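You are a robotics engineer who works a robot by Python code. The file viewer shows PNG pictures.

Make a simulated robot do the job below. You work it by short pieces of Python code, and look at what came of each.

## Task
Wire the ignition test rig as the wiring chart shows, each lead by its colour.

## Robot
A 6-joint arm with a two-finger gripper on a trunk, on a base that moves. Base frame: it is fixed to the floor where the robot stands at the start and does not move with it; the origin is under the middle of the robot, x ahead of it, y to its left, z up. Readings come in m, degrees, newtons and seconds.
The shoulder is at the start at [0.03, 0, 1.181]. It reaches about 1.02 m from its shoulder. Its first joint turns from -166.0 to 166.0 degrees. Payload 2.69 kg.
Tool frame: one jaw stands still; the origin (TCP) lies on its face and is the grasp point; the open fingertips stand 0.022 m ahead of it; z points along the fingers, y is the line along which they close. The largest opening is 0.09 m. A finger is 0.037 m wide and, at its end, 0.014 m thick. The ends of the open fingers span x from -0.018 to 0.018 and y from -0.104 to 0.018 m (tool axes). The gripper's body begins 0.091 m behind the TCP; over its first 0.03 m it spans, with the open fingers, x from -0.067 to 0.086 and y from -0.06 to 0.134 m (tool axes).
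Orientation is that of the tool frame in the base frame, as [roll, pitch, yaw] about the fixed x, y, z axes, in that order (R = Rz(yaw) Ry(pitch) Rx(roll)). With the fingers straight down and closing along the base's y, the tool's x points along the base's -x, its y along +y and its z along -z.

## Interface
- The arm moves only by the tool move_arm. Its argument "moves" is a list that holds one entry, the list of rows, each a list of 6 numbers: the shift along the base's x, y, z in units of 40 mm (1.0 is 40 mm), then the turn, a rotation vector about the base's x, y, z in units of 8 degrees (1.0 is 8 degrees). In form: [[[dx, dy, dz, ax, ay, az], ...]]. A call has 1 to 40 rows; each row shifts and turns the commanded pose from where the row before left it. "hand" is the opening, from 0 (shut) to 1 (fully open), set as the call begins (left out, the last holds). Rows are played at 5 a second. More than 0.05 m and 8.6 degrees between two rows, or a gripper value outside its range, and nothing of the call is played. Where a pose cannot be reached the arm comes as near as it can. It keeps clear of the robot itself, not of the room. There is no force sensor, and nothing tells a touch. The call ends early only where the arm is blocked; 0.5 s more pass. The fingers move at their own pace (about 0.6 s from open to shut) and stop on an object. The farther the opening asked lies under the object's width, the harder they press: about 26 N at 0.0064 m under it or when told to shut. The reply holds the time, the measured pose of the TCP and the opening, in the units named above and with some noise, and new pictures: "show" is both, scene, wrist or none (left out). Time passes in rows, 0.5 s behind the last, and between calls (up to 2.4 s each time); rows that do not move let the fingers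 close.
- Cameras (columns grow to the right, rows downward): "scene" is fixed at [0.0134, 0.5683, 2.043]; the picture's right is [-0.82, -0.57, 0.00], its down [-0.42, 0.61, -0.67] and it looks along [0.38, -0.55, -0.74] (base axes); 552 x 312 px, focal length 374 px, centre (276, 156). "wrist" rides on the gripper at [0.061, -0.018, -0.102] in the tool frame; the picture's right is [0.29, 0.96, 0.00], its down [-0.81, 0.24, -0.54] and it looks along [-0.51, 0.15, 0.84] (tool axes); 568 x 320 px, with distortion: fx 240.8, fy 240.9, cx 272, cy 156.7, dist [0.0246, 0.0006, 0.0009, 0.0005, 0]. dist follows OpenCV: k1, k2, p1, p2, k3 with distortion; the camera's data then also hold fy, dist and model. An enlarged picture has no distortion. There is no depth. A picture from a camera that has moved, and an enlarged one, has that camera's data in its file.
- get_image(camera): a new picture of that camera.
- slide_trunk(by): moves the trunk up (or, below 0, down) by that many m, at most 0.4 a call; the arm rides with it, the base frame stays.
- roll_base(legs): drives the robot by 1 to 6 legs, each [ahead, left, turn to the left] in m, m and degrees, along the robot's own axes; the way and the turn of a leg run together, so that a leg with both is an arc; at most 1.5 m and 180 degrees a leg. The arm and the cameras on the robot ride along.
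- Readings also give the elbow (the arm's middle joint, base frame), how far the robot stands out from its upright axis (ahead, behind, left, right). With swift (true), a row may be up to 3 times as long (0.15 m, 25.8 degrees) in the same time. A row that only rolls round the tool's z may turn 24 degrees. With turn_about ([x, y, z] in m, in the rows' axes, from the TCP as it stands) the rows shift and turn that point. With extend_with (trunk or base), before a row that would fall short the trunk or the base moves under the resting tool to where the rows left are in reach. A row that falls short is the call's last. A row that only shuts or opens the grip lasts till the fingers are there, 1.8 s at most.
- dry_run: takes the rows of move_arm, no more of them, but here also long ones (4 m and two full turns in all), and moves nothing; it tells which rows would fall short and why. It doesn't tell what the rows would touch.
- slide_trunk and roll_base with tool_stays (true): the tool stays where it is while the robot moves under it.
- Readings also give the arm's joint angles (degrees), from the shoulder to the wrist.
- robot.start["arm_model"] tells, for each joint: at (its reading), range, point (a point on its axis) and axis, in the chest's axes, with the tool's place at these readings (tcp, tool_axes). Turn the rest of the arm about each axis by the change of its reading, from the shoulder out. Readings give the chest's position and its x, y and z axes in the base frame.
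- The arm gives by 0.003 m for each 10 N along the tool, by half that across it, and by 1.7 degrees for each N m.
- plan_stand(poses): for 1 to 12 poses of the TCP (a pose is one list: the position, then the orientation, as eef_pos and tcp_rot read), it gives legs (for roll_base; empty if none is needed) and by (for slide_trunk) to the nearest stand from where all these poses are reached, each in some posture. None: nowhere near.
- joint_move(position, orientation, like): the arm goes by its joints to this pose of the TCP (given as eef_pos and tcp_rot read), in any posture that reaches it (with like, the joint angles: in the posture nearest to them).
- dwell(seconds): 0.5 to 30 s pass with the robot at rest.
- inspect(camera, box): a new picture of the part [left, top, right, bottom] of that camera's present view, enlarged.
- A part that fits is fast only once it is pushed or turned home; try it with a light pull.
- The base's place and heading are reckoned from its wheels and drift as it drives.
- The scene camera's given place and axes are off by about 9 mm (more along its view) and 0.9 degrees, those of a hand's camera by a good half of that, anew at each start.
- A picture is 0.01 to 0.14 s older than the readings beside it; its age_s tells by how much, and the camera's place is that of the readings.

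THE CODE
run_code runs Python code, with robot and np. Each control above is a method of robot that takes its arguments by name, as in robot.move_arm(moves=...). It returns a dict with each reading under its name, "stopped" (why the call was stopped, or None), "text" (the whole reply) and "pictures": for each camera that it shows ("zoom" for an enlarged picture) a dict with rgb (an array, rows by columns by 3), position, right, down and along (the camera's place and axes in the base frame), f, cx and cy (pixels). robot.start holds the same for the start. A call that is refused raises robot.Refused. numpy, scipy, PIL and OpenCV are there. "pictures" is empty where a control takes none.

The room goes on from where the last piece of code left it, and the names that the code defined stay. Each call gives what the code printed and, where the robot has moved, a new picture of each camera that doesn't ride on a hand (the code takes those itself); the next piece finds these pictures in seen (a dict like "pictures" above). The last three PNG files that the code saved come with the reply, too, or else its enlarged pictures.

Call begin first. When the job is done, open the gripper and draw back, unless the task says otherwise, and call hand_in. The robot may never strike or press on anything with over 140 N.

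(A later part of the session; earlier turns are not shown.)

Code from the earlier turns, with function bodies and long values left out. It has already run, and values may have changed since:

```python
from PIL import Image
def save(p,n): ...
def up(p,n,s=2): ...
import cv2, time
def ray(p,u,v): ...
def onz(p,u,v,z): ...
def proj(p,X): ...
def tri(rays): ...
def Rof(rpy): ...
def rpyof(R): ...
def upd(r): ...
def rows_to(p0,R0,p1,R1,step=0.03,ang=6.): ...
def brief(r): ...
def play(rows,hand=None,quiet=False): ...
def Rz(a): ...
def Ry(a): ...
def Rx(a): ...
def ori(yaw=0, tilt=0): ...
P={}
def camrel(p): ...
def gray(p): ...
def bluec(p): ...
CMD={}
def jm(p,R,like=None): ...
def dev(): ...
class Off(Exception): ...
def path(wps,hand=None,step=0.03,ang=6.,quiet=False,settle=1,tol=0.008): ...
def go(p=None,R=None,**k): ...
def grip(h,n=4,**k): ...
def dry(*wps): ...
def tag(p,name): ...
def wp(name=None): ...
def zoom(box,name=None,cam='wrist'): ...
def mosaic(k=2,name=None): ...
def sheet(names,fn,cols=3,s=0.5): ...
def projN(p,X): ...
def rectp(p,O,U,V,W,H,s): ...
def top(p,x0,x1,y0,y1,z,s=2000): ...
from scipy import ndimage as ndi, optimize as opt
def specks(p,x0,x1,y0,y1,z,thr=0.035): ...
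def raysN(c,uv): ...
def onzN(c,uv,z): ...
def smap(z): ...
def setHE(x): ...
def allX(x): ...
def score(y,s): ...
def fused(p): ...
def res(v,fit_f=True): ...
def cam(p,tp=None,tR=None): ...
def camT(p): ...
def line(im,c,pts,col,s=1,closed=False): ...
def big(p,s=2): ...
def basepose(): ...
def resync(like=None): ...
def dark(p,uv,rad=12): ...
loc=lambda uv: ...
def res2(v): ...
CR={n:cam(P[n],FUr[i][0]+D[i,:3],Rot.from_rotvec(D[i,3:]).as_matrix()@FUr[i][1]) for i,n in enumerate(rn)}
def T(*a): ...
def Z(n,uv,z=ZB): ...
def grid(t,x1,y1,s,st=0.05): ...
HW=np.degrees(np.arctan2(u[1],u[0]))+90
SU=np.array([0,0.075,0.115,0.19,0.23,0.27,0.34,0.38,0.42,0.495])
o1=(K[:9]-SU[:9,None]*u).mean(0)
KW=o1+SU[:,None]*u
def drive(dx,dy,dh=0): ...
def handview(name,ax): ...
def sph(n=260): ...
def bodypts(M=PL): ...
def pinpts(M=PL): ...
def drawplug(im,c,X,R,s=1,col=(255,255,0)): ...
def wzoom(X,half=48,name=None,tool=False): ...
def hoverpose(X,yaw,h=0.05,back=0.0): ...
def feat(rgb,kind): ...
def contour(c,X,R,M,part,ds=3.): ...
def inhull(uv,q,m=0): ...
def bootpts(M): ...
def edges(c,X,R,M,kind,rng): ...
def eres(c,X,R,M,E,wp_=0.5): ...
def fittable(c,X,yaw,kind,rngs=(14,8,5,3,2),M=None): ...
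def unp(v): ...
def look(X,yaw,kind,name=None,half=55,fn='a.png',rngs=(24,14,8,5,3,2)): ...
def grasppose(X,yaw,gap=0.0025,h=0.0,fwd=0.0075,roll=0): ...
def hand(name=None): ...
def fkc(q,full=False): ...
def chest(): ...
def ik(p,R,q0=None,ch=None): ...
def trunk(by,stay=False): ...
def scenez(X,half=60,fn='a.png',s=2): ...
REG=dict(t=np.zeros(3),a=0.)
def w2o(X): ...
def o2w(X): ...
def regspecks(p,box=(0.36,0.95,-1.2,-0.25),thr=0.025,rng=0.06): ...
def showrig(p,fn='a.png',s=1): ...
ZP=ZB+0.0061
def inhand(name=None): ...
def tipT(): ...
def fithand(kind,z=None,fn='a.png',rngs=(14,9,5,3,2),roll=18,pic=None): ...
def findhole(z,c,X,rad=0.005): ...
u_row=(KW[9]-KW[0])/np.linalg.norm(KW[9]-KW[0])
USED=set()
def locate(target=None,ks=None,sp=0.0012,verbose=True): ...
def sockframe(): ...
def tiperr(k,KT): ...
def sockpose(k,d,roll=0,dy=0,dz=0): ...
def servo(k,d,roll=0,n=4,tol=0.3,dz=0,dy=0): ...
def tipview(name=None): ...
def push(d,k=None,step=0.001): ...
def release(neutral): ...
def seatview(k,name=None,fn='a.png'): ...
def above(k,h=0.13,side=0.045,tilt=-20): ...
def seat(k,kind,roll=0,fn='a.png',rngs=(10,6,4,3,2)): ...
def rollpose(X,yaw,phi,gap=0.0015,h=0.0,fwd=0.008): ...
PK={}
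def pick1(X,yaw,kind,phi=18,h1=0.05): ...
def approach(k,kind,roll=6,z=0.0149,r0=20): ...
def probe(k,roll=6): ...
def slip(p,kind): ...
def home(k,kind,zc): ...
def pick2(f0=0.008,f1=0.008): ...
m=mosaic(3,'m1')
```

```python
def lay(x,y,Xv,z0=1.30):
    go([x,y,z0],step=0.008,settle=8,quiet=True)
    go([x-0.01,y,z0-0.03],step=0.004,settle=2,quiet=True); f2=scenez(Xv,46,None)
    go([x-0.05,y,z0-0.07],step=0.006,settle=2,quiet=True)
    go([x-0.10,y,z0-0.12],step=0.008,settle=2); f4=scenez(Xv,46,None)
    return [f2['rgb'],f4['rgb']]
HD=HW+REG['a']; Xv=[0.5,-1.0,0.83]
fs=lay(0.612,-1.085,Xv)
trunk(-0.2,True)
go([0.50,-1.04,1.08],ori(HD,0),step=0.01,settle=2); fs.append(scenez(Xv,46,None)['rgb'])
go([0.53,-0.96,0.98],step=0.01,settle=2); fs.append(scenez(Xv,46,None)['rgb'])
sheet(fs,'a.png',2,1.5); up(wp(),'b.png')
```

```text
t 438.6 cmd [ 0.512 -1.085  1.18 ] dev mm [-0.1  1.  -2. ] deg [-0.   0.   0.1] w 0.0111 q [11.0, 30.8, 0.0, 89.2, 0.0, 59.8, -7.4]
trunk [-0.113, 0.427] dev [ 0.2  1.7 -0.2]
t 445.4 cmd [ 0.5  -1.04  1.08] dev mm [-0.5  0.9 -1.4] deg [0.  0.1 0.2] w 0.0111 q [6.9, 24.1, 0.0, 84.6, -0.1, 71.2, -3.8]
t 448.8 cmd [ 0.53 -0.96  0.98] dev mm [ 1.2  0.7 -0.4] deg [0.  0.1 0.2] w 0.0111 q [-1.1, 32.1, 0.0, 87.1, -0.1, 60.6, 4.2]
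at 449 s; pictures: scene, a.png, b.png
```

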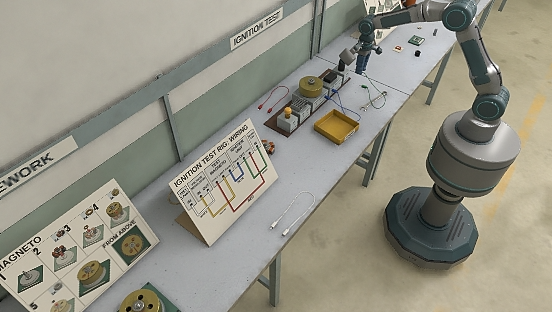

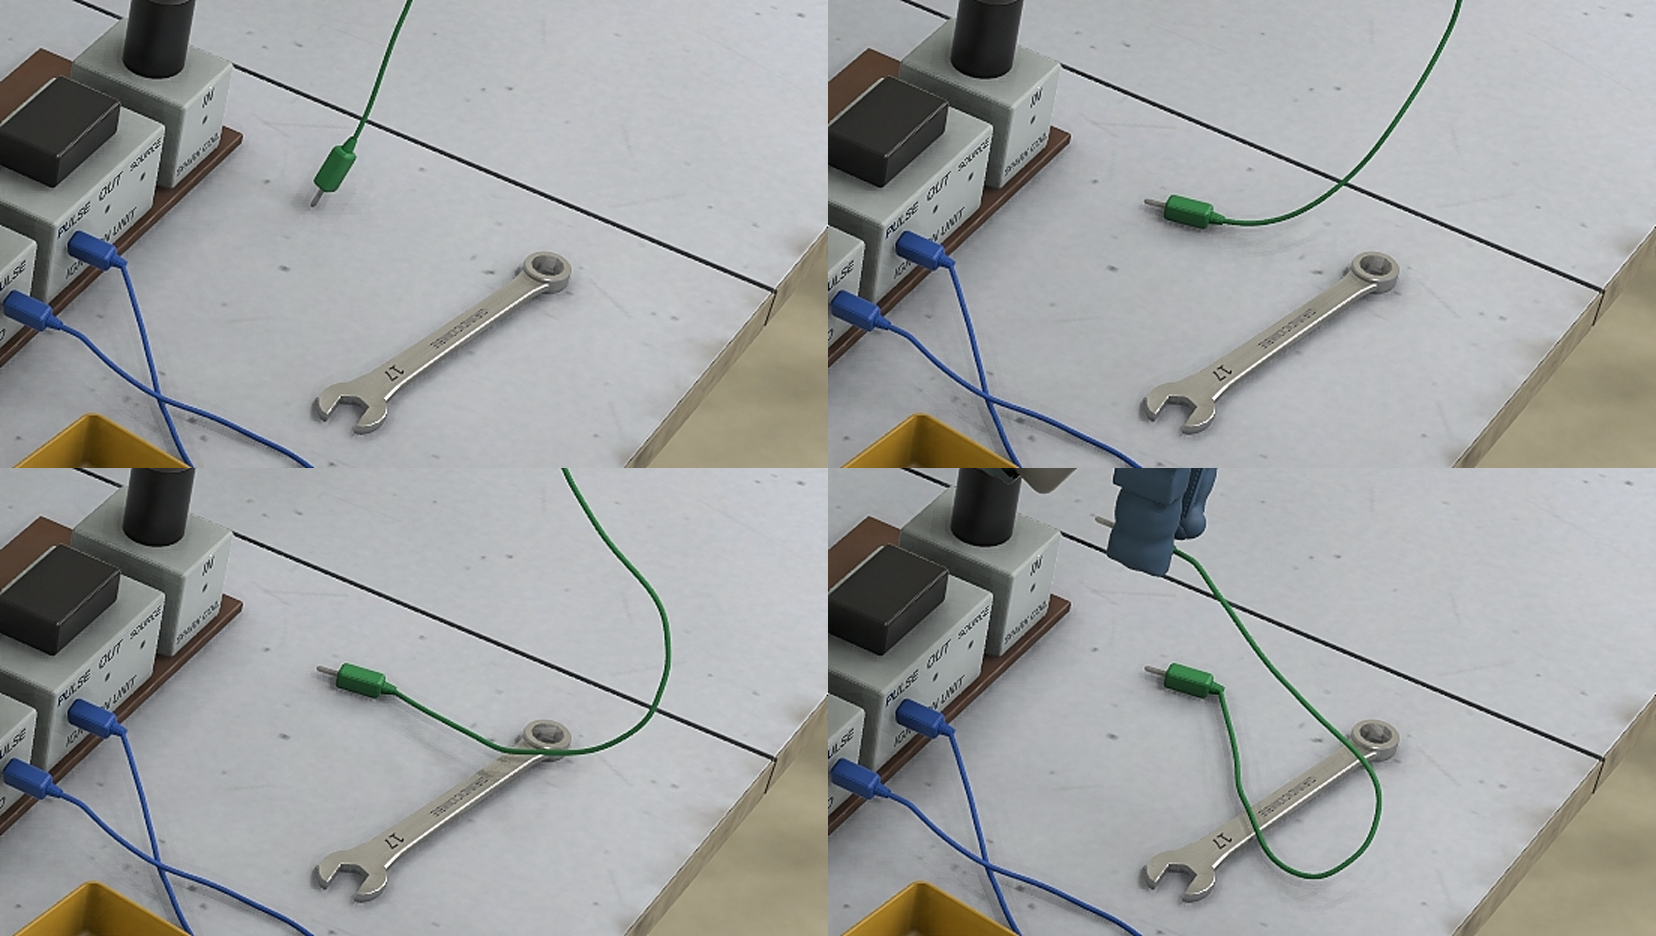

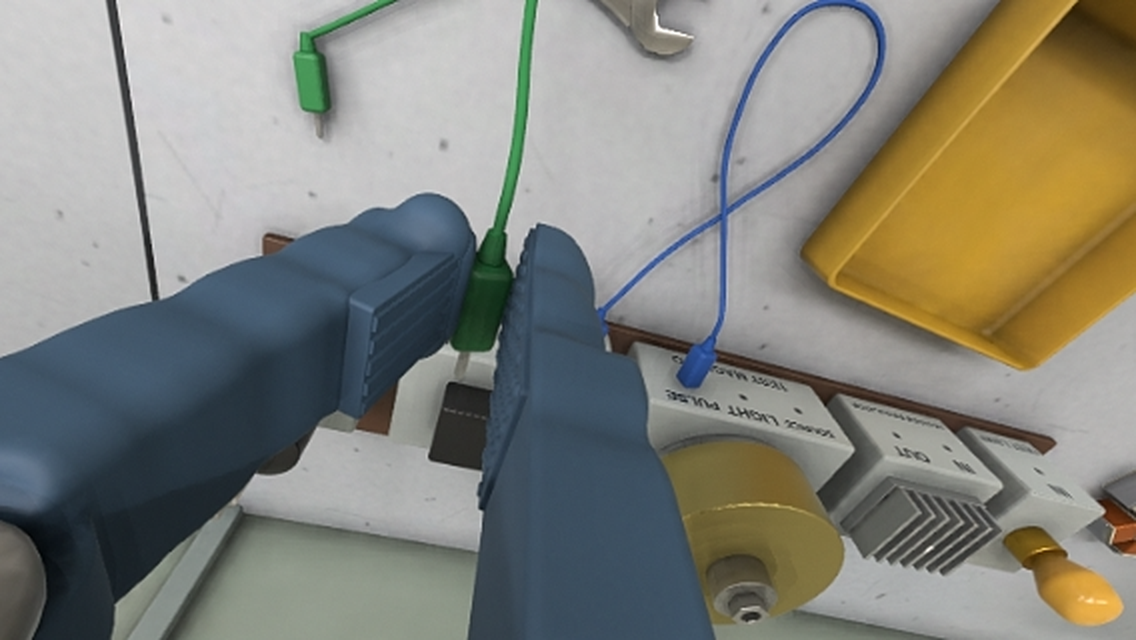

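```python
go([0.555,-0.935,0.91],step=0.01)
approach(8,'col',z=0.0151,r0=22); import shutil; shutil.copy('a.png','b.png')
probe(8)
```

```text
t 450.8 cmd [ 0.555 -0.935  0.91 ] dev mm [ 1.6 -0.6  0.3] deg [0.  0.1 0.2] w 0.0111 q [-3.2, 40.0, 0.0, 84.7, -0.1, 55.1, 6.3]
t 452.2 cmd [ 0.567  -0.9301  0.8853] dev mm [-0.6  0.4 -0.1] deg [ 0.  -0.   0.1] w 0.0111 q [-1.3, 43.1, 0.0, 83.5, 7.5, 53.0, -0.1]
holes [2, 3, 4, 5, 8] shift [ 1.85  0.58 -0.46 -0.01] res [ 0.1 -0.1 -0.2  0.1  0.1 -0.1  0.2  0.  -0.   0. ]
holes [2, 3, 4, 5, 8] shift [ 0.37 -0.16  0.86 -0.03] res [-0.3 -0.2 -0.1  0.2  0.2 -0.1  0.3 -0.2 -0.   0.1]
in hand [-8.81 -7.52 -0.07 -0.89] tip mm [-36.36  -7.49  15.1 ] med 0.29 [43, 63]
[-11.4697   0.3356   3.1568]
 servo -0.005 err [-4.13  1.03  0.25]
 servo -0.005 err [-4.91  0.32  0.62]
 servo -0.002 err [-2.44  0.57 -0.36]
 servo -0.002 err [-2.31 -0.05  0.54]
 servo -0.002 err [-1.86 -0.51 -0.9 ]
 servo -0.002 err [-1.73  0.51  0.6 ]
 push 0.002 tip [-0.41  0.8   0.02] lag [ 0.78 -0.27  0.6 ] rot [-0.  -0.   0.3] w 0.0111
 push 0.0015 tip [ 0.35  0.66 -0.09] lag [ 1.5  -0.15  0.71] rot [-0.  -0.   0.3] w 0.0111
 push 0.0015 tip [ 2.53  0.76 -0.31] lag [ 0.76 -0.25  0.81] rot [0.1 0.3 0.3] w 0.0111
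at 462 s; pictures: scene, b.png, a.png
```

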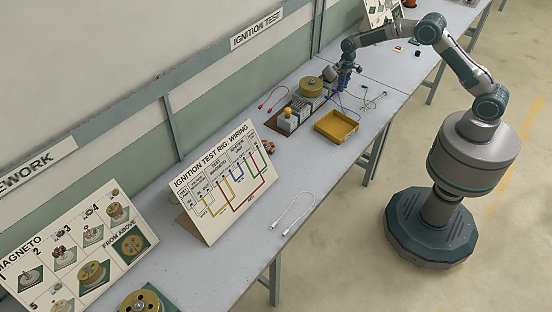

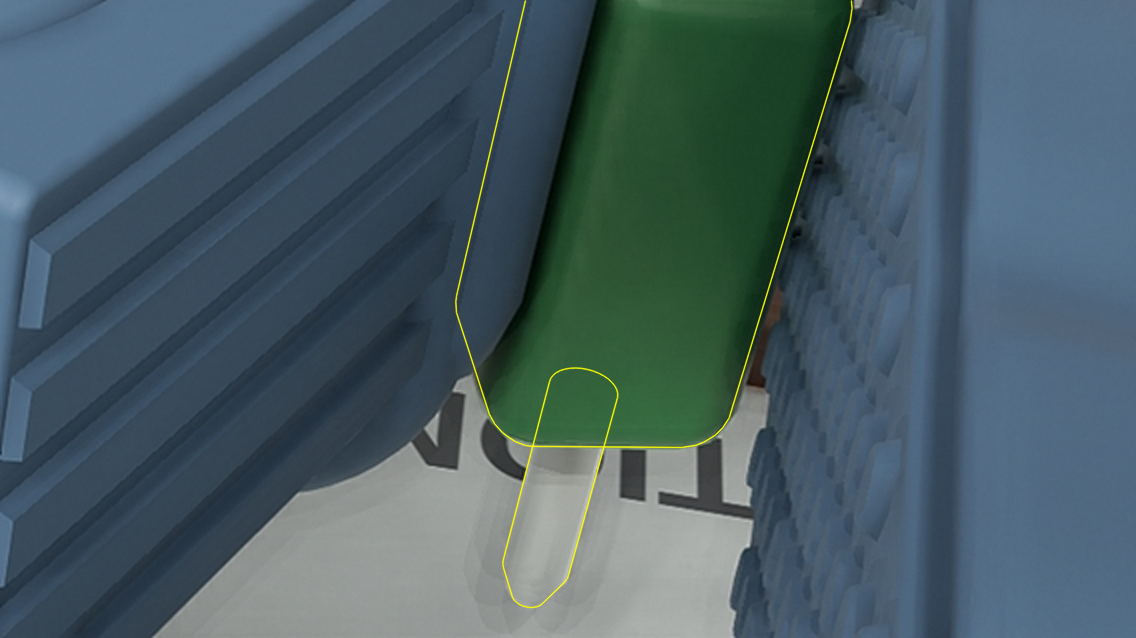

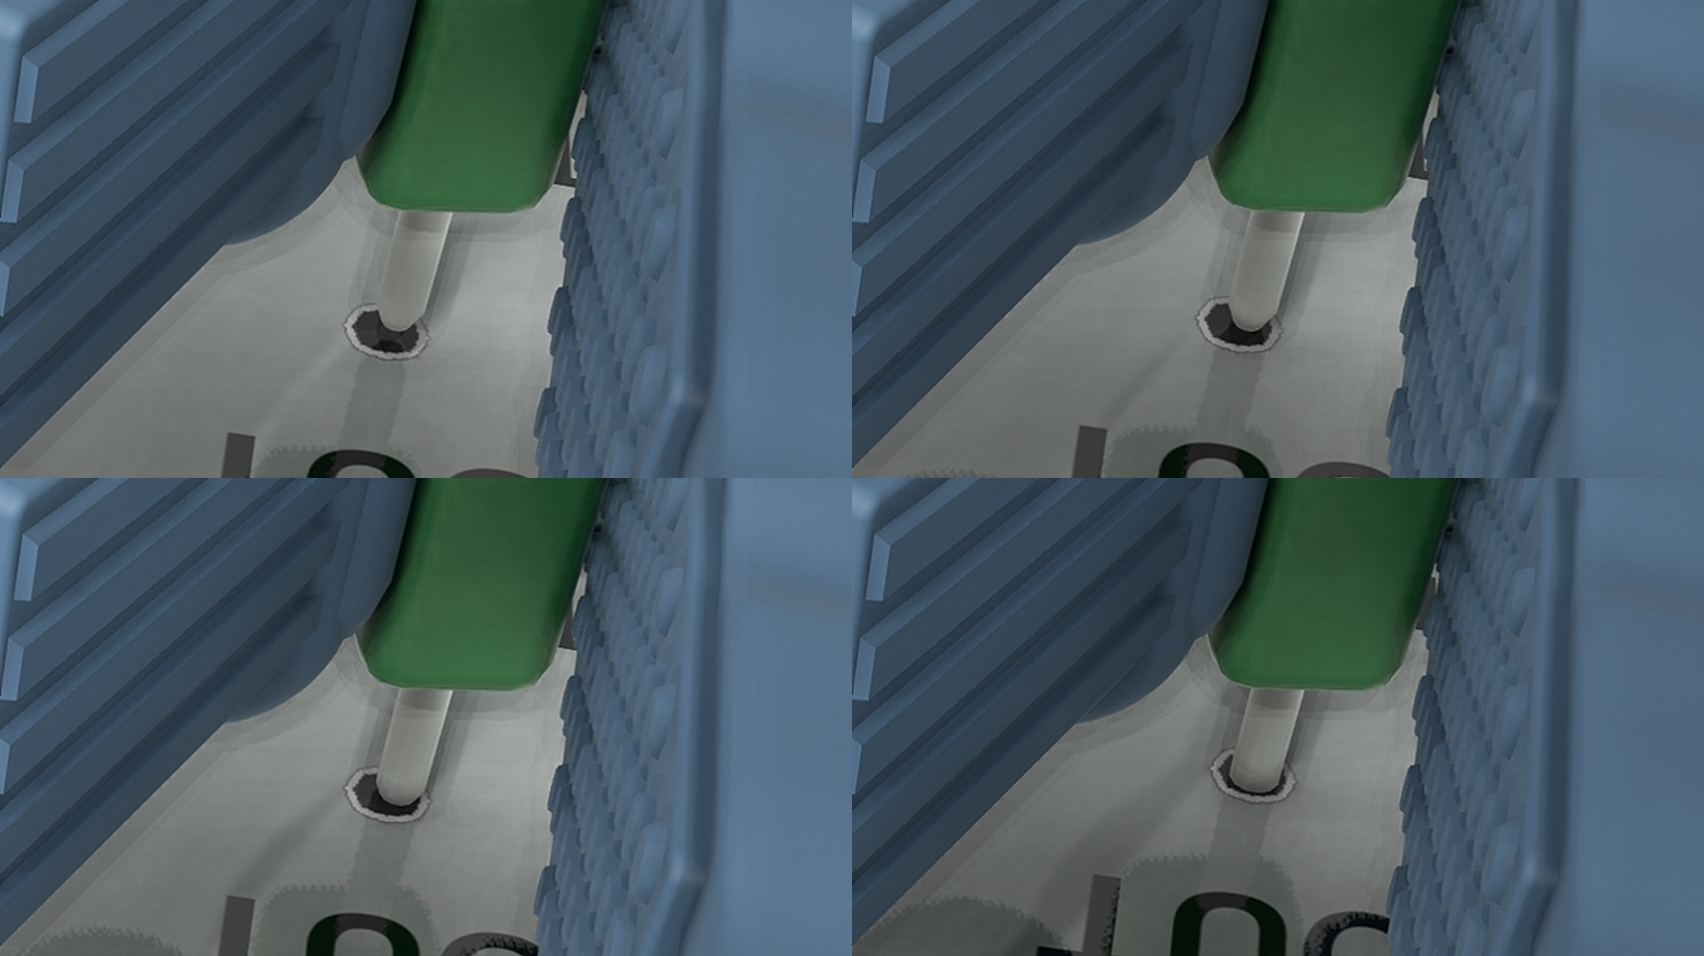

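```python
home(8,'col',0.0149)
```

```text
push 0.002 tip [ 4.19  0.67 -0.13] lag [ 0.79 -0.2   0.81] rot [0.1 0.3 0.3] w 0.0111
   depth 4.18 slip 0.01 lag 0.89
 push 0.002 tip [6.4  0.34 0.18] lag [ 0.64 -0.02  0.57] rot [-0.1  0.2 -0. ] w 0.0111
   depth 6.38 slip 0.03 lag 0.68
 push 0.002 tip [7.91 0.42 0.03] lag [ 1.09 -0.1   0.66] rot [-0.1  0.3 -0. ] w 0.0111
   depth 7.88 slip 0.03 lag 1.18
 push 0.002 tip [ 8.8   0.59 -0.06] lag [ 2.23 -0.3   0.64] rot [-0.1  0.5 -0.1] w 0.0111
   depth 8.77 slip 0.02 lag 2.29
 push 0.002 tip [ 9.07 -0.16  0.68] lag [ 3.81  0.32 -0.12] rot [-0.3  0.6 -0.3] w 0.0111
   depth 9.04 slip 0.03 lag 4.01
 push 0.002 tip [12.67  1.02 -0.5 ] lag [ 2.41 -0.73  1.17] rot [ 0.   0.3 -0.1] w 0.0111
   depth 12.60 slip 0.08 lag 2.41
 push 0.0012 tip [13.53  0.73 -0.29] lag [ 2.74 -0.45  0.94] rot [ 0.   0.3 -0.1] w 0.0111
   depth 13.57 slip -0.04 lag 2.75
 push 0.0012 tip [13.82  0.22  0.24] lag [3.54 0.1  0.28] rot [-0.1  0.7 -0. ] w 0.0111
   depth 13.81 slip 0.01 lag 3.66
 push 0.0012 tip [14.12  0.58 -0.09] lag [ 4.39 -0.29  0.57] rot [-0.1  0.8 -0. ] w 0.0111
   depth 14.10 slip 0.02 lag 4.57
 push 0.0012 tip [14.35  0.95 -0.47] lag [ 5.37 -0.69  0.97] rot [-0.1  0.7 -0.1] w 0.0111
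   depth 14.33 slip 0.03 lag 5.53
 push 0.0012 tip [14.22  0.71 -0.27] lag [ 6.68 -0.45  0.67] rot [-0.2  0.9 -0.1] w 0.0111
   depth 14.18 slip 0.04 lag 6.86
 push -0.009062303801246561 tip [13.95  0.4   0.06] lag [-1.95 -0.05  0.79] rot [-0.1 -0.   0.1] w 0.0111
slip after pull 0.01
at 475 s; pictures: scene, a.png
```

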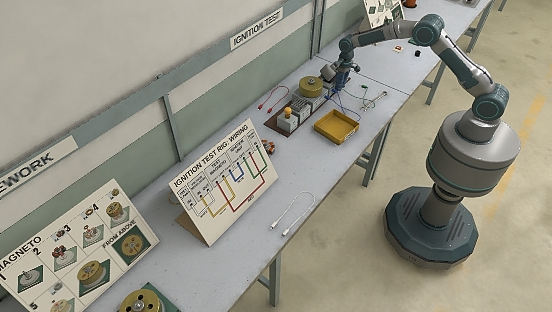

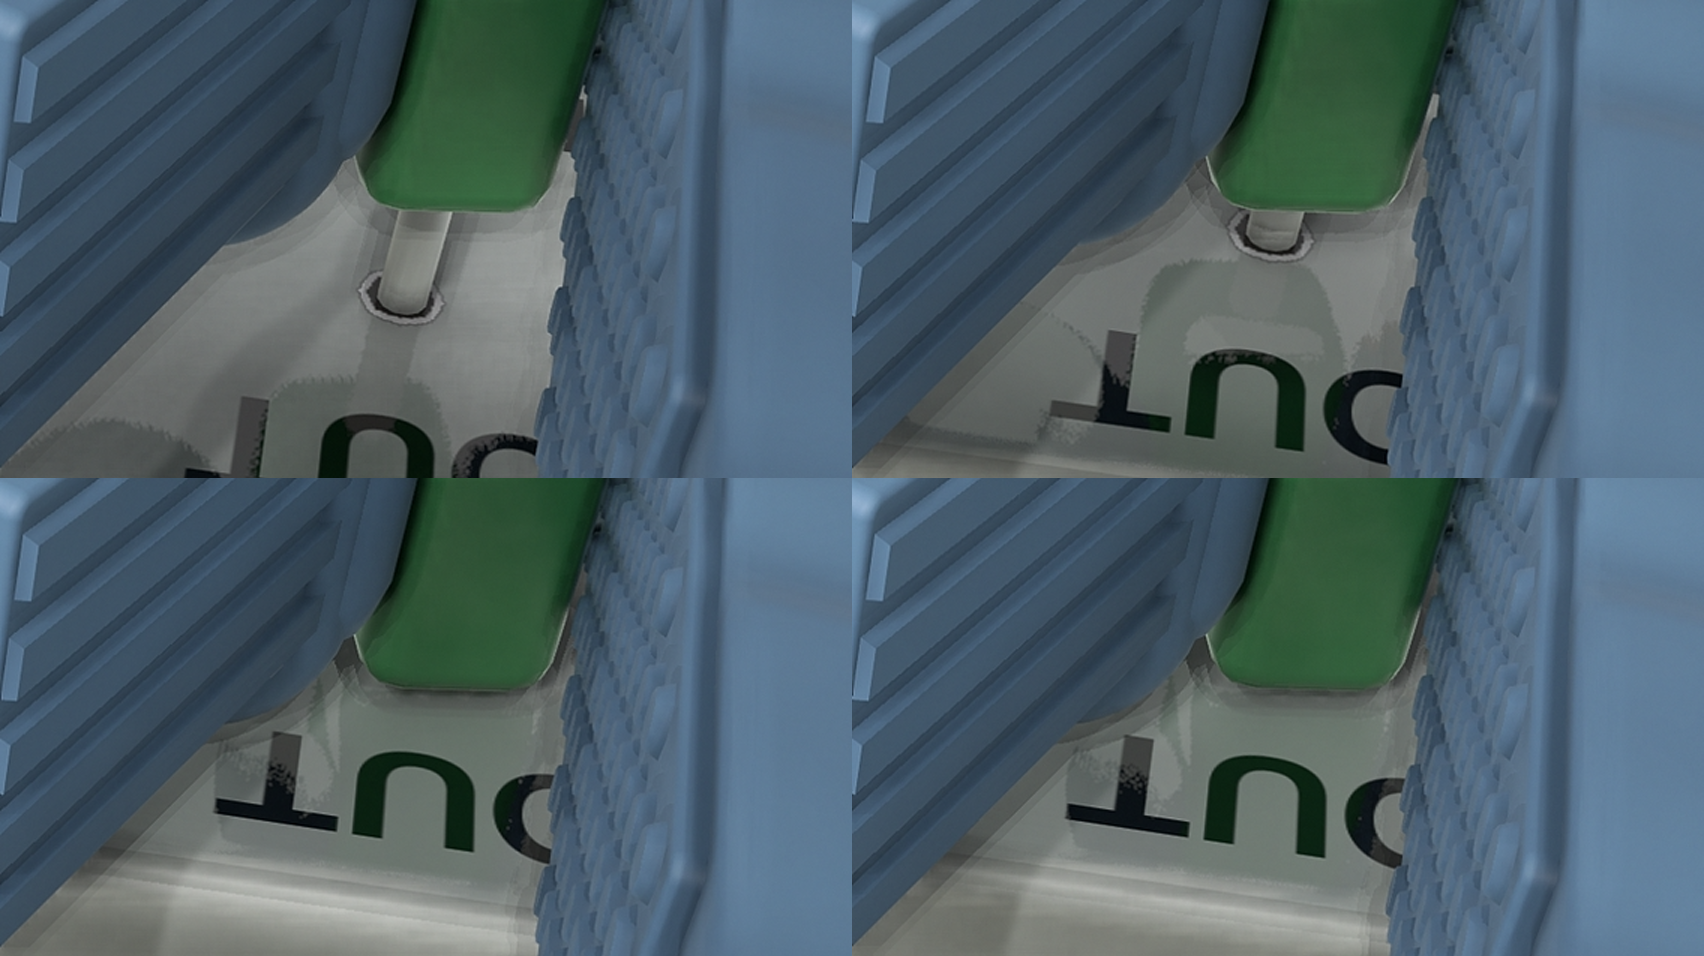

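```python
def release(neutral,k):
    push(neutral+0.005,step=0.002); push(-0.005,step=0.002); grip(0.19,3,quiet=True)
    F=sockframe(); go(CMD['p']+F@np.array([-0.001,0.0015,0]),settle=1,quiet=True); tipview('v0')
    go(CMD['p']+F@np.array([-0.003,0,0.03]),step=0.006,settle=1,quiet=True)
    go(CMD['p']+F@np.array([-0.015,0,0.04]),step=0.015,settle=3); USED.add(k)
release(0.002,8)
UP=np.array([0,0,1.])
def facepic(c,u0,u1,v0,v1,s,odo=False):
    O_=KW[0]+u_row*u0+UP*v1; U=u_row
    if odo: O_=w2o(O_); U=Rz(REG['a'])@u_row
    return rectp(c,O_,U,-UP,int(round((u1-u0)*s)),int(round((v1-v0)*s)),s)
sheet([facepic(CR[n],-0.04,0.54,-0.04,0.035,3000) for n in ('r0','r1','r2','r3','r7')],'a.png',1,1)
```

```text
t 481.6 cmd [ 0.5931 -0.93    0.9306] dev mm [-0.9 -0.4 -1.6] deg [-0.1  0.1 -0. ] w 0.0171 q [-1.3, 43.5, 0.0, 75.0, 6.7, 61.0, 1.4]
at 482 s; pictures: scene, a.png
```

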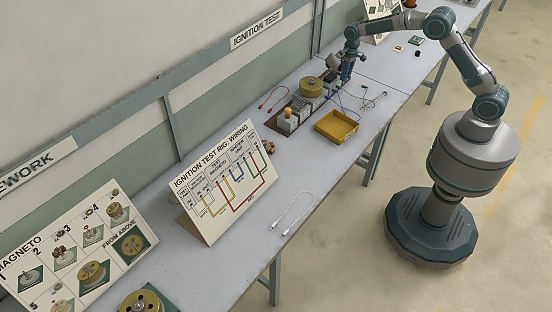

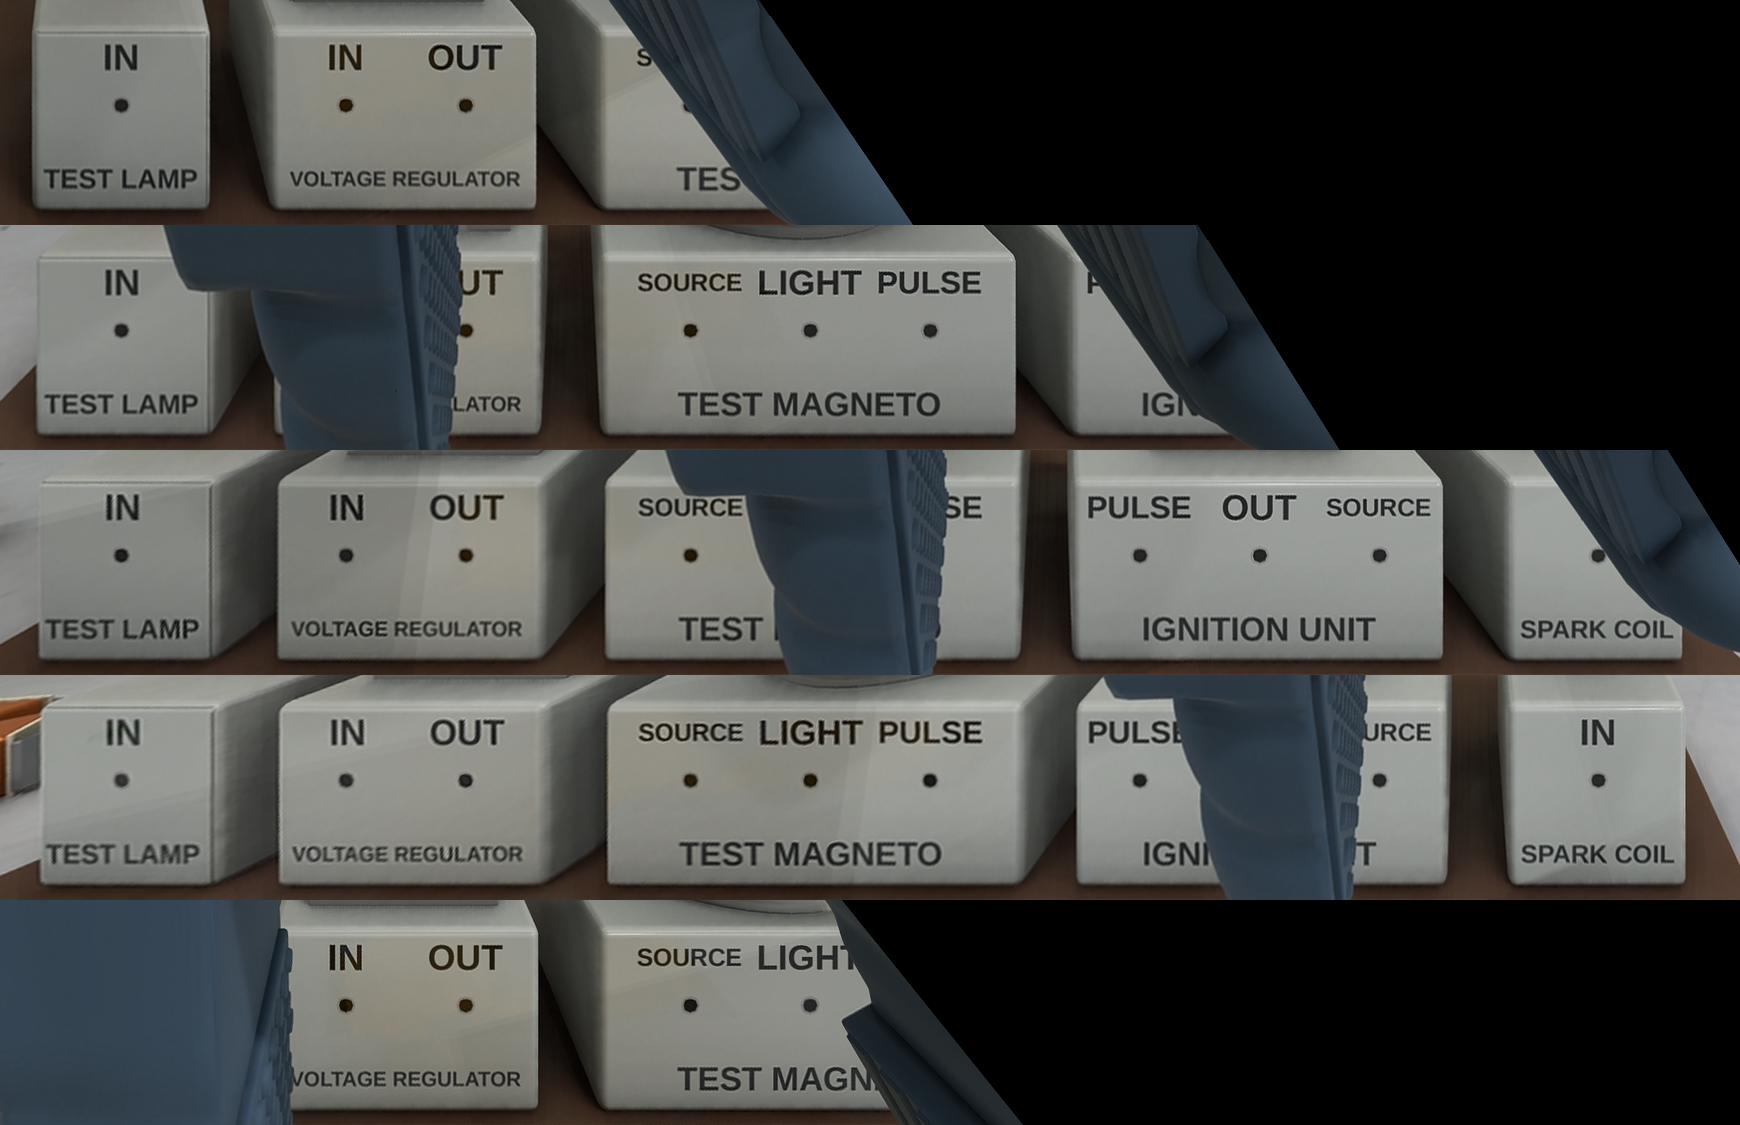

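```python
SU[9]=0.4927; KW=o1+SU[:,None]*u_row; NW=np.cross(UP,u_row); print(NW)
def labX(u_,v_): return KW[0]+u_row*u_+UP*v_+NW*0.0004
def patch(c,u_,v_,hw,hh,odo,s=5000):
    O_=labX(u_-hw,v_+hh); U=u_row
    if odo: O_=w2o(O_); U=Rz(REG['a'])@u_row
    return rectp(c,O_,U,-UP,int(round(2*hw*s))+1,int(round(2*hh*s))+1,s)
LM=[]
for n,us,ul in (('r0',[0,0.075,0.115],[-0.015,0,0.015,0.067,0.085,0.105,0.123]),('r1',[0.182,0.198,0.222,0.238,0.262,0.278],[0.197,0.215,0.23,0.245,0.263]),('r2',[0.332,0.348,0.38,0.412,0.428],[0.352,0.37,0.388,0.407]),('r3',[0.4927],[0.478,0.4927,0.507])):
    for u_,v_ in [(a,0.016) for a in us]+[(a,-0.0247) for a in ul]:
        LM.append((u_,v_,patch(CR[n],u_,v_,0.007,0.0056,False).astype(np.float32).mean(2)))
def locate(target=None,ks=None,sp=0.0012,verbose=True):
    m=mosaic(3); tR=fused(m)[1]; t0,a0=REG['t'].copy(),REG['a']; c=cam(m,CMD['p'],tR); obs=[]; rg=min(0.008,0.002+1.5*sp)
    for u_,v_,Tm in LM:
        X=w2o(labX(u_,v_)); uv=projN(c,X)
        if not(30<uv[0]<1674 and 25<uv[1]<935) or np.linalg.norm(X-c['position'])>0.36: continue
        g=patch(c,u_,v_,0.007+rg,0.0056+rg,True).astype(np.float32).mean(2); R_=cv2.matchTemplate(g,Tm,cv2.TM_CCOEFF_NORMED)
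        j,i=np.unravel_index(R_.argmax(),R_.shape)
        if R_[j,i]<0.86 or i in(0,R_.shape[1]-1) or j in(0,R_.shape[0]-1): continue
        sub=lambda a,b,c_:0.5*(a-c_)/(a-2*b+c_)
        du=(i+sub(*R_[j,i-1:i+2])-(R_.shape[1]-1)/2)/5000; dv=-(j+sub(*R_[j-1:j+2,i])-(R_.shape[0]-1)/2)/5000
        obs.append((labX(u_,v_),m,projN(c,w2o(labX(u_+du,v_+dv))),0.5))
    nl=len(obs); got=False
    def f(x):
        REG['t']=t0+x[:3]/1e3; REG['a']=a0+x[3]; cs={}; o=[]
        for X,z,q,sg in obs:
            if id(z) not in cs: cs[id(z)]=cam(z,CMD['p'],tR)
            o.append((projN(cs[id(z)],w2o(X))-q)/sg)
        return np.r_[np.concatenate(o) if o else [],x[:3]/(sp*1e3),x[3]/0.15]
    o=opt.least_squares(f,np.zeros(4),loss='soft_l1',f_scale=2); f(o.x)
    if target and target not in USED:
        X=w2o(KW[target-1]); z=wzoom(X,47,'hole'); q=findhole(z,cam(z,CMD['p'],tR),X,0.003 if nl>3 else 0.005)
        if q is not None: obs.append((KW[target-1],z,q,0.3)); got=True; o=opt.least_squares(f,o.x,loss='soft_l1',f_scale=2); f(o.x)
    if verbose or nl<4: print('labels',nl,'hole',got,'shift',o.x.round(2),'rms',np.sqrt(np.mean(o.fun[:2*len(obs)]**2)).round(2))
    REG['tR']=tR; P['loc']=m
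    return (w2o(KW)-CMD['p'])@tR
go([0.565,-0.915,0.975],ori(HD,-8),hand=0.8,settle=3)
KT=locate(9,sp=0.003); KT=locate(9); seat(8,'col',-15,'a.png')
go([0.52,-1.02,0.95],ori(0,-15),settle=3)
m=mosaic(2,'m3'); save(m,'b.png')
Image.fromarray(grid(top(cam(m),0.40,0.64,-1.14,-0.90,ZP,3000),0.64,-0.90,3000,0.02)).save('c.png')
```

```text
[ 0.9985 -0.0551  0.    ]
t 482.7 cmd [ 0.565 -0.915  0.975] dev mm [-0.6 -2.2  0.5] deg [-0.  -0.3 -0.2] w 0.0719 q [-4.5, 42.3, 0.0, 70.1, 1.0, 75.0, 7.5]
labels 15 hole True shift [-0.67  2.01 -0.82  0.01] rms 0.82
labels 15 hole True shift [ 0.    0.   -0.01  0.  ] rms 0.82
socket 8 gap mm -0.11 roll -16.7 side 0.04 med 0.25
t 484.2 cmd [ 0.52 -1.02  0.95] dev mm [-0.6 -1.5  0.3] deg [ 0.1 -0.1  0.2] w 0.0719 q [4.5, 41.4, 0.0, 76.8, -1.0, 76.5, -3.7]
at 484 s; pictures: scene, a.png, b.png, c.png
```

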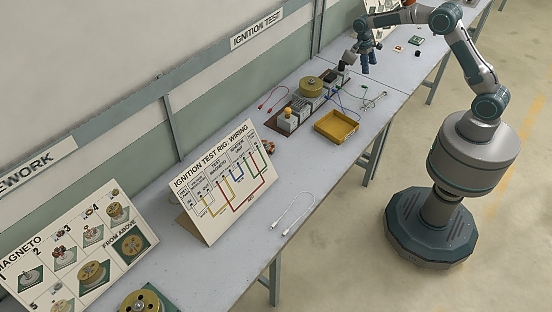

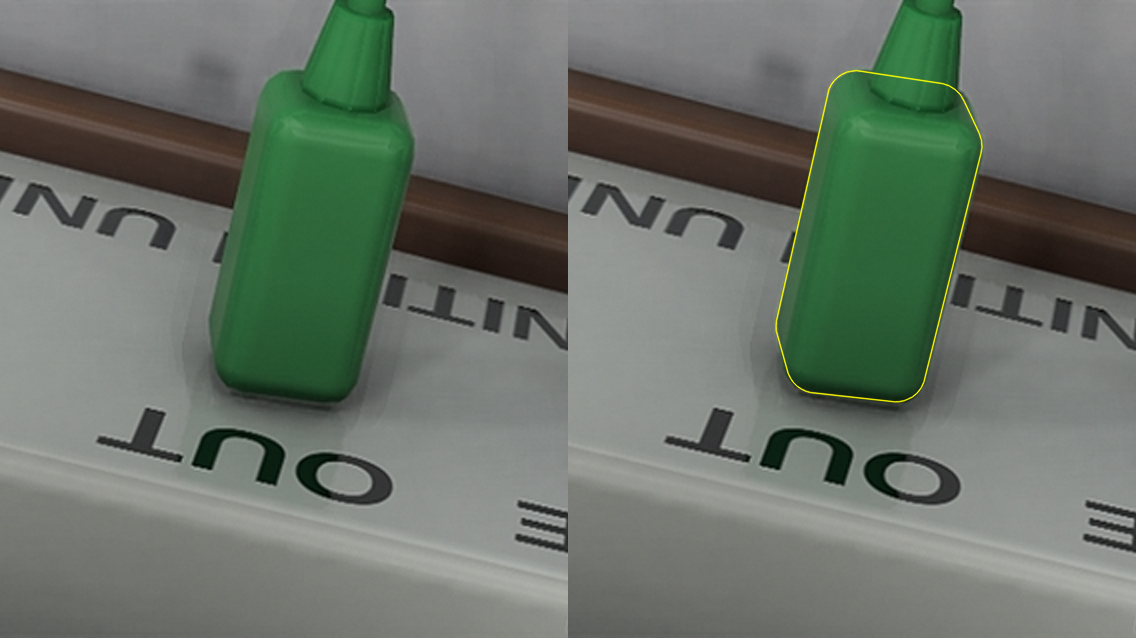

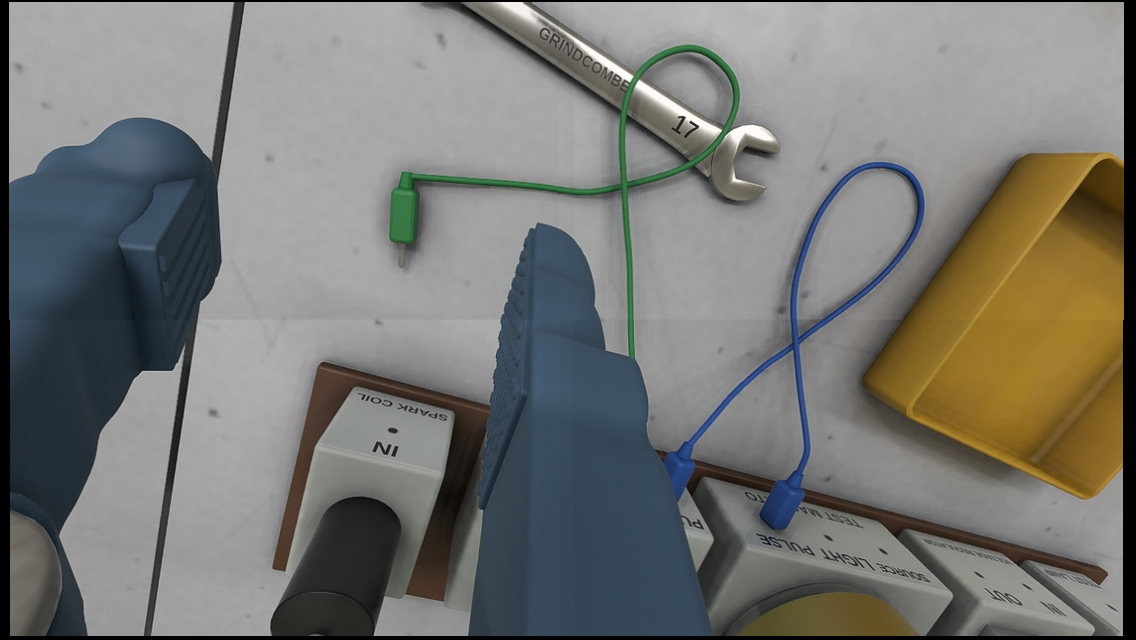

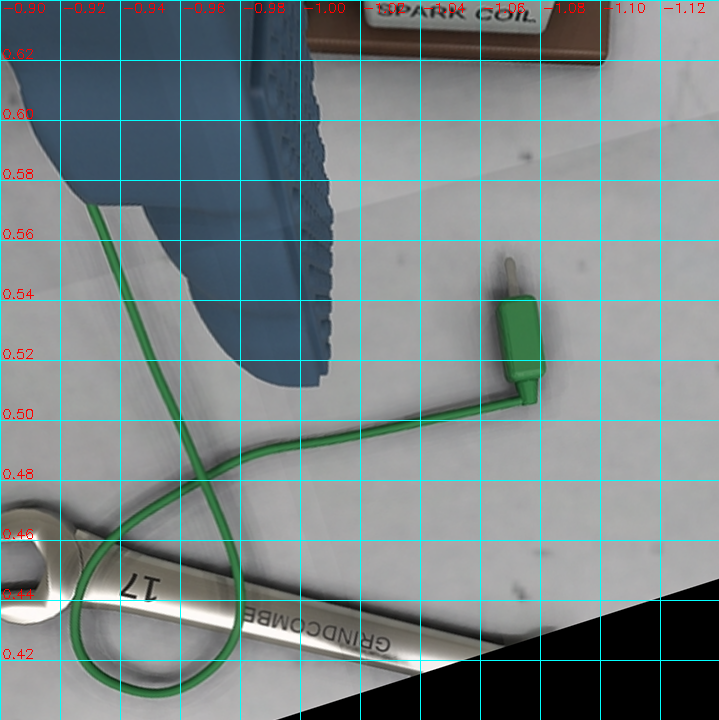

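```python
go([0.528,-1.036,0.87],ori(0,0),hand=0.05,step=0.02)
go([0.528,-1.036,0.8235],step=0.008,settle=2); wp('p0')
go([0.490,-1.036,0.8235],step=0.004,settle=2); wp('p1')
go([0.497,-1.036,0.8235],step=0.004,settle=0); go([0.497,-1.036,0.87],step=0.01)
go([0.52,-1.03,0.93],ori(0,-15),hand=0.8,settle=3)
sheet(['p0','p1'],'a.png',2,1.5)
m=mosaic(2,'m3')
Image.fromarray(grid(top(cam(m),0.40,0.64,-1.14,-0.90,ZP,3000),0.64,-0.90,3000,0.02)).save('c.png')
```

```text
t 485.6 cmd [ 0.528 -1.036  0.87 ] dev mm [-1.8 -2.1 -1.9] deg [0.2 0.2 0.2] w 0.0048 q [6.4, 40.2, 0.0, 92.0, 0.3, 47.9, -6.2]
t 487.3 cmd [ 0.528  -1.036   0.8235] dev mm [-0.4  1.7 -0.3] deg [0.2 0.2 0.2] w 0.0048 q [6.2, 44.2, 0.0, 92.8, 0.3, 43.2, -6.0]
t 489.8 cmd [ 0.49   -1.036   0.8235] dev mm [0.4 0.2 1.1] deg [0.2 0.1 0.2] w 0.0048 q [6.6, 40.4, 0.0, 100.6, 0.3, 39.1, -6.4]
t 490.6 cmd [ 0.497  -1.036   0.8235] dev mm [ 0.8 -0.1 -0.9] deg [0.2 0.2 0.2] w 0.0048 q [6.6, 41.2, 0.0, 99.1, 0.3, 39.9, -6.4]
t 492.1 cmd [ 0.497 -1.036  0.87 ] dev mm [ 0.4  0.3 -0.6] deg [0.2 0.1 0.2] w 0.0048 q [6.5, 36.8, 0.0, 98.5, 0.2, 44.7, -6.3]
t 493.4 cmd [ 0.52 -1.03  0.93] dev mm [-0.8  1.6 -3.3] deg [-0.   0.1  0.1] w 0.0717 q [5.2, 42.8, 0.0, 77.8, -1.2, 74.3, -4.1]
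at 493 s; pictures: scene, a.png, c.png
```

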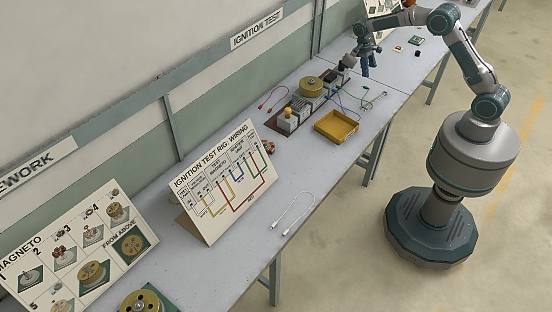

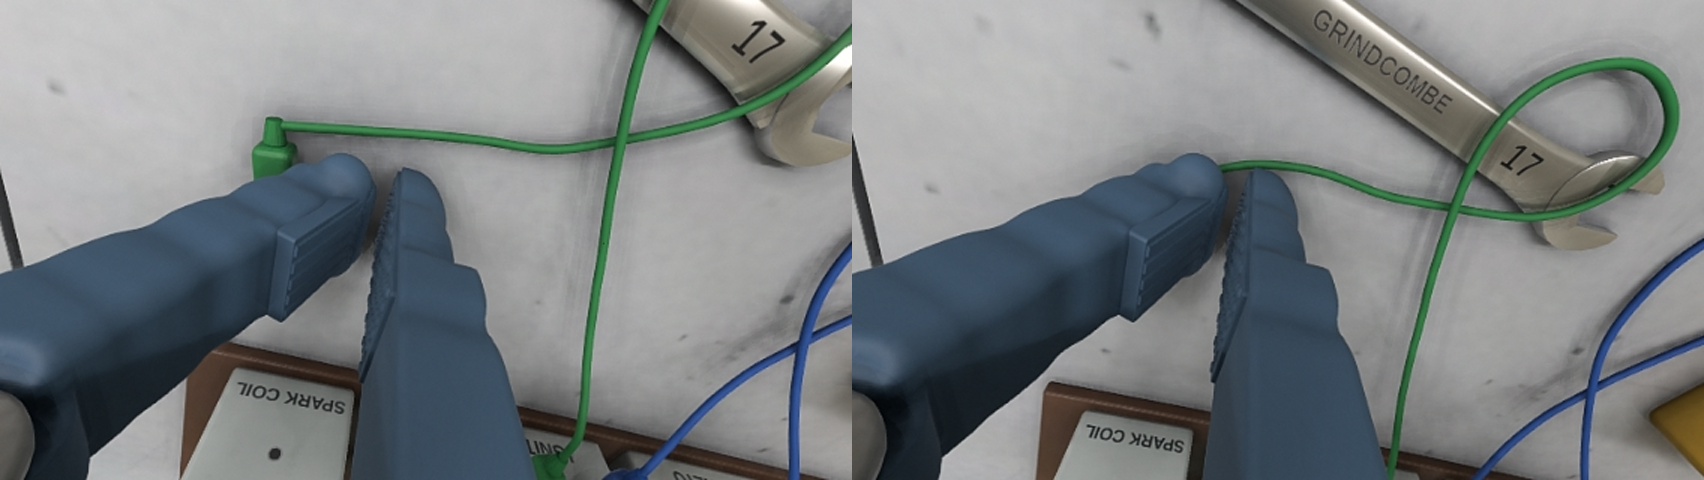

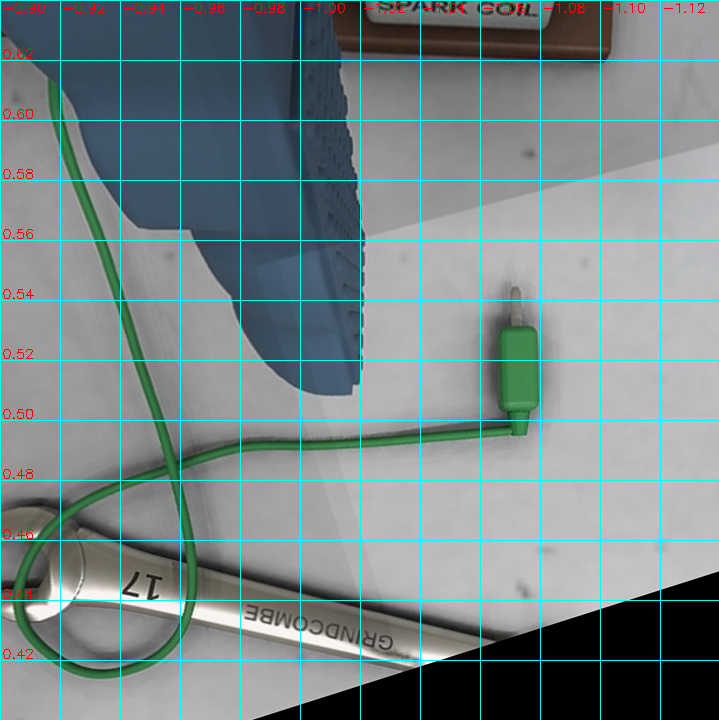

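```python
go([0.546,-1.058,0.87],ori(0,0),hand=0.7,step=0.02)
go([0.546,-1.058,0.8238],step=0.008,settle=2); wp('p0')
go([0.544,-1.086,0.8238],step=0.003,settle=2); wp('p1')
go([0.547,-1.080,0.8238],step=0.004,settle=0); go([0.547,-1.080,0.87],step=0.01)
go([0.52,-1.04,0.93],ori(0,-15),hand=0.8,settle=3)
sheet(['p0','p1'],'a.png',2,1.5)
m=mosaic(2,'m3')
Image.fromarray(grid(top(cam(m),0.40,0.64,-1.14,-0.90,ZP,3000),0.64,-0.90,3000,0.02)).save('c.png')
```

```text
t 494.8 cmd [ 0.546 -1.058  0.87 ] dev mm [ 0.1  0.  -0.3] deg [-0.1 -0.   0.1] w 0.0633 q [8.0, 42.4, 0.0, 87.5, -0.1, 49.9, -7.4]
t 496.5 cmd [ 0.546  -1.058   0.8238] dev mm [ 0.5  2.5 -1.8] deg [-0.1 -0.   0.1] w 0.0633 q [7.9, 46.4, 0.0, 88.3, -0.1, 45.1, -7.2]
t 499.0 cmd [ 0.544  -1.086   0.8238] dev mm [-0.3  1.1 -0.4] deg [-0.1 -0.   0.1] w 0.0633 q [10.6, 46.7, 0.0, 87.6, -0.1, 45.5, -10.0]
t 499.7 cmd [ 0.547  -1.08    0.8238] dev mm [-0.7  1.1 -0.4] deg [-0.1 -0.   0.1] w 0.0633 q [10.0, 46.7, 0.0, 87.4, -0.2, 45.7, -9.3]
t 501.4 cmd [ 0.547 -1.08   0.87 ] dev mm [-1.2 -0.1  0. ] deg [-0.1 -0.   0.1] w 0.0633 q [10.0, 42.8, 0.0, 86.6, -0.1, 50.4, -9.4]
t 502.7 cmd [ 0.52 -1.04  0.93] dev mm [ 1.2 -0.3 -1. ] deg [-0.1 -0.1  0. ] w 0.0722 q [6.1, 43.1, 0.0, 77.3, -1.5, 74.3, -4.8]
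at 503 s; pictures: scene, a.png, c.png
```

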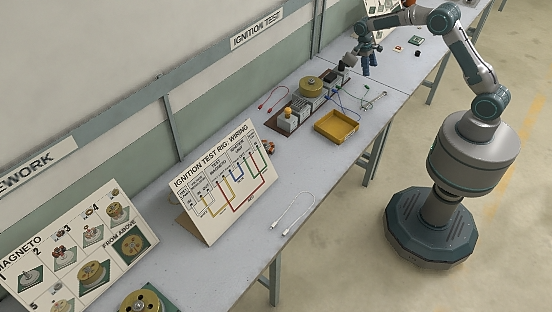

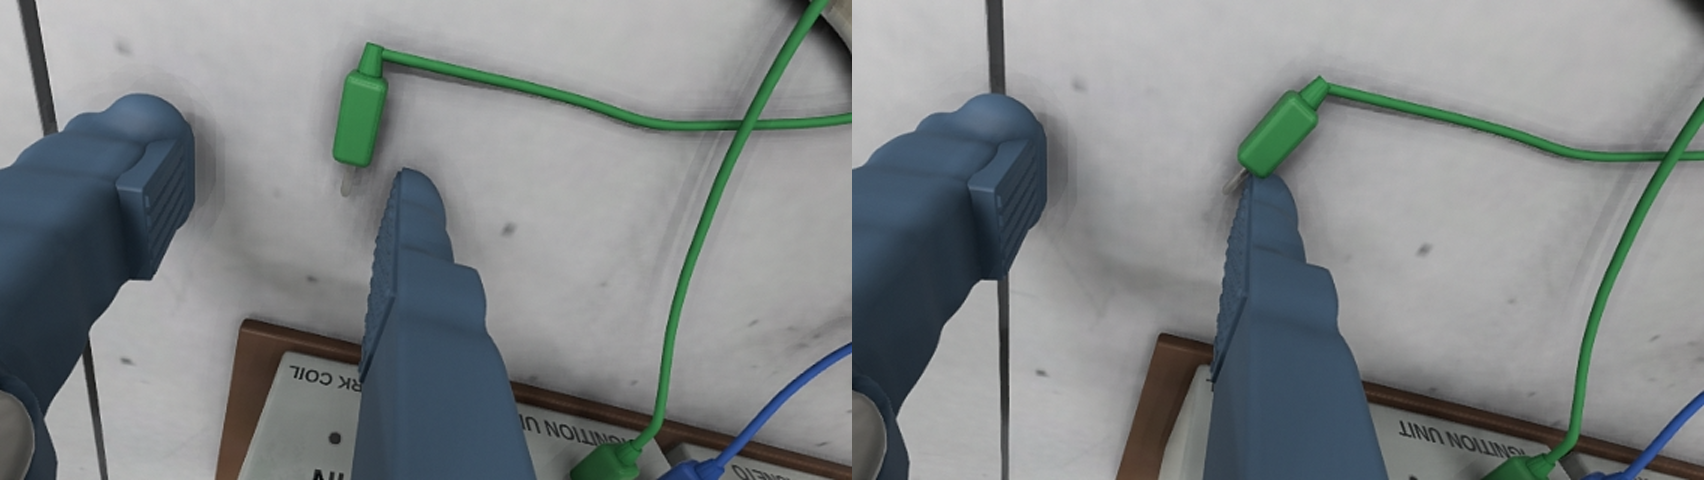

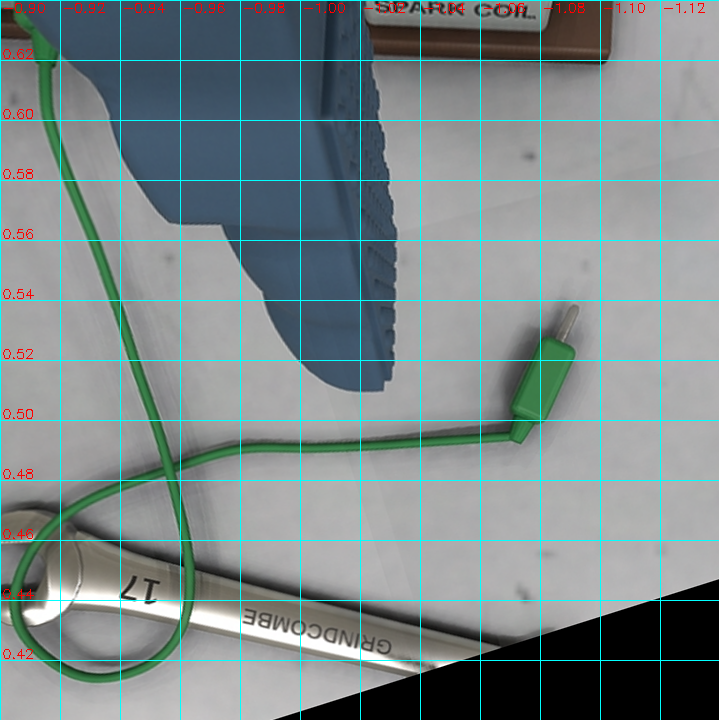

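```python
pick1([0.514,-1.081],-25,'col'); 
pick2(0.004,0.0078)
```

```text
t 505.6 cmd [ 0.5082 -1.0745  0.8709] dev mm [-1.6 -0.1  0.9] deg [ 0.2  0.2 -0.1] w 0.0452 q [17.5, 37.6, 0.0, 98.7, 26.4, 44.0, -10.8]
plug [ 0.5136 -1.0799  0.8061] -24.3 med 0.28 119 in tool mm [ -7.7 -22.6  61.2]
t 507.1 cmd [ 0.5082 -1.0737  0.8409] dev mm [-1.4  0.6  1.1] deg [-0.1 -0.1 -0. ] w 0.0318 q [17.2, 40.3, 0.0, 99.3, 27.6, 41.1, -13.5]
plug [ 0.5136 -1.0811  0.8061] -24.2 med 0.26 183 in tool mm [ -8.4 -15.4  32.4]
t 509.1 cmd [ 0.5121 -1.0758  0.8259] dev mm [ 0.1  0.2 -0. ] deg [-0.1  0.   0. ] w 0.0199 q [17.3, 42.5, 0.0, 98.2, 28.2, 40.2, -14.4]
plug [ 0.5141 -1.0807  0.8061] -24.3 med 0.51 200 in tool mm [ -3.8 -10.1  17.5]
t 511.1 cmd [ 0.508  -1.0751  0.8209] dev mm [-1.3 -0.8  3.2] deg [-0.4 -0.   0. ] w 0.0191 q [17.3, 42.4, 0.0, 99.0, 28.2, 39.5, -14.5]
t 513.5 cmd [ 0.508  -1.0751  0.8209] dev mm [0.3 0.4 1.1] deg [ 0.  -0.2  0. ] w 0.0116 q [17.4, 42.4, 0.0, 99.3, 29.1, 39.3, -15.4]
t 514.6 cmd [ 0.508  -1.0751  0.8359] dev mm [-0.3  0.6 -1.1] deg [ 0.  -0.2  0. ] w 0.0116 q [17.4, 40.9, 0.0, 99.5, 28.3, 40.3, -14.5]
at 515 s; pictures: scene, b.png, a.png
```

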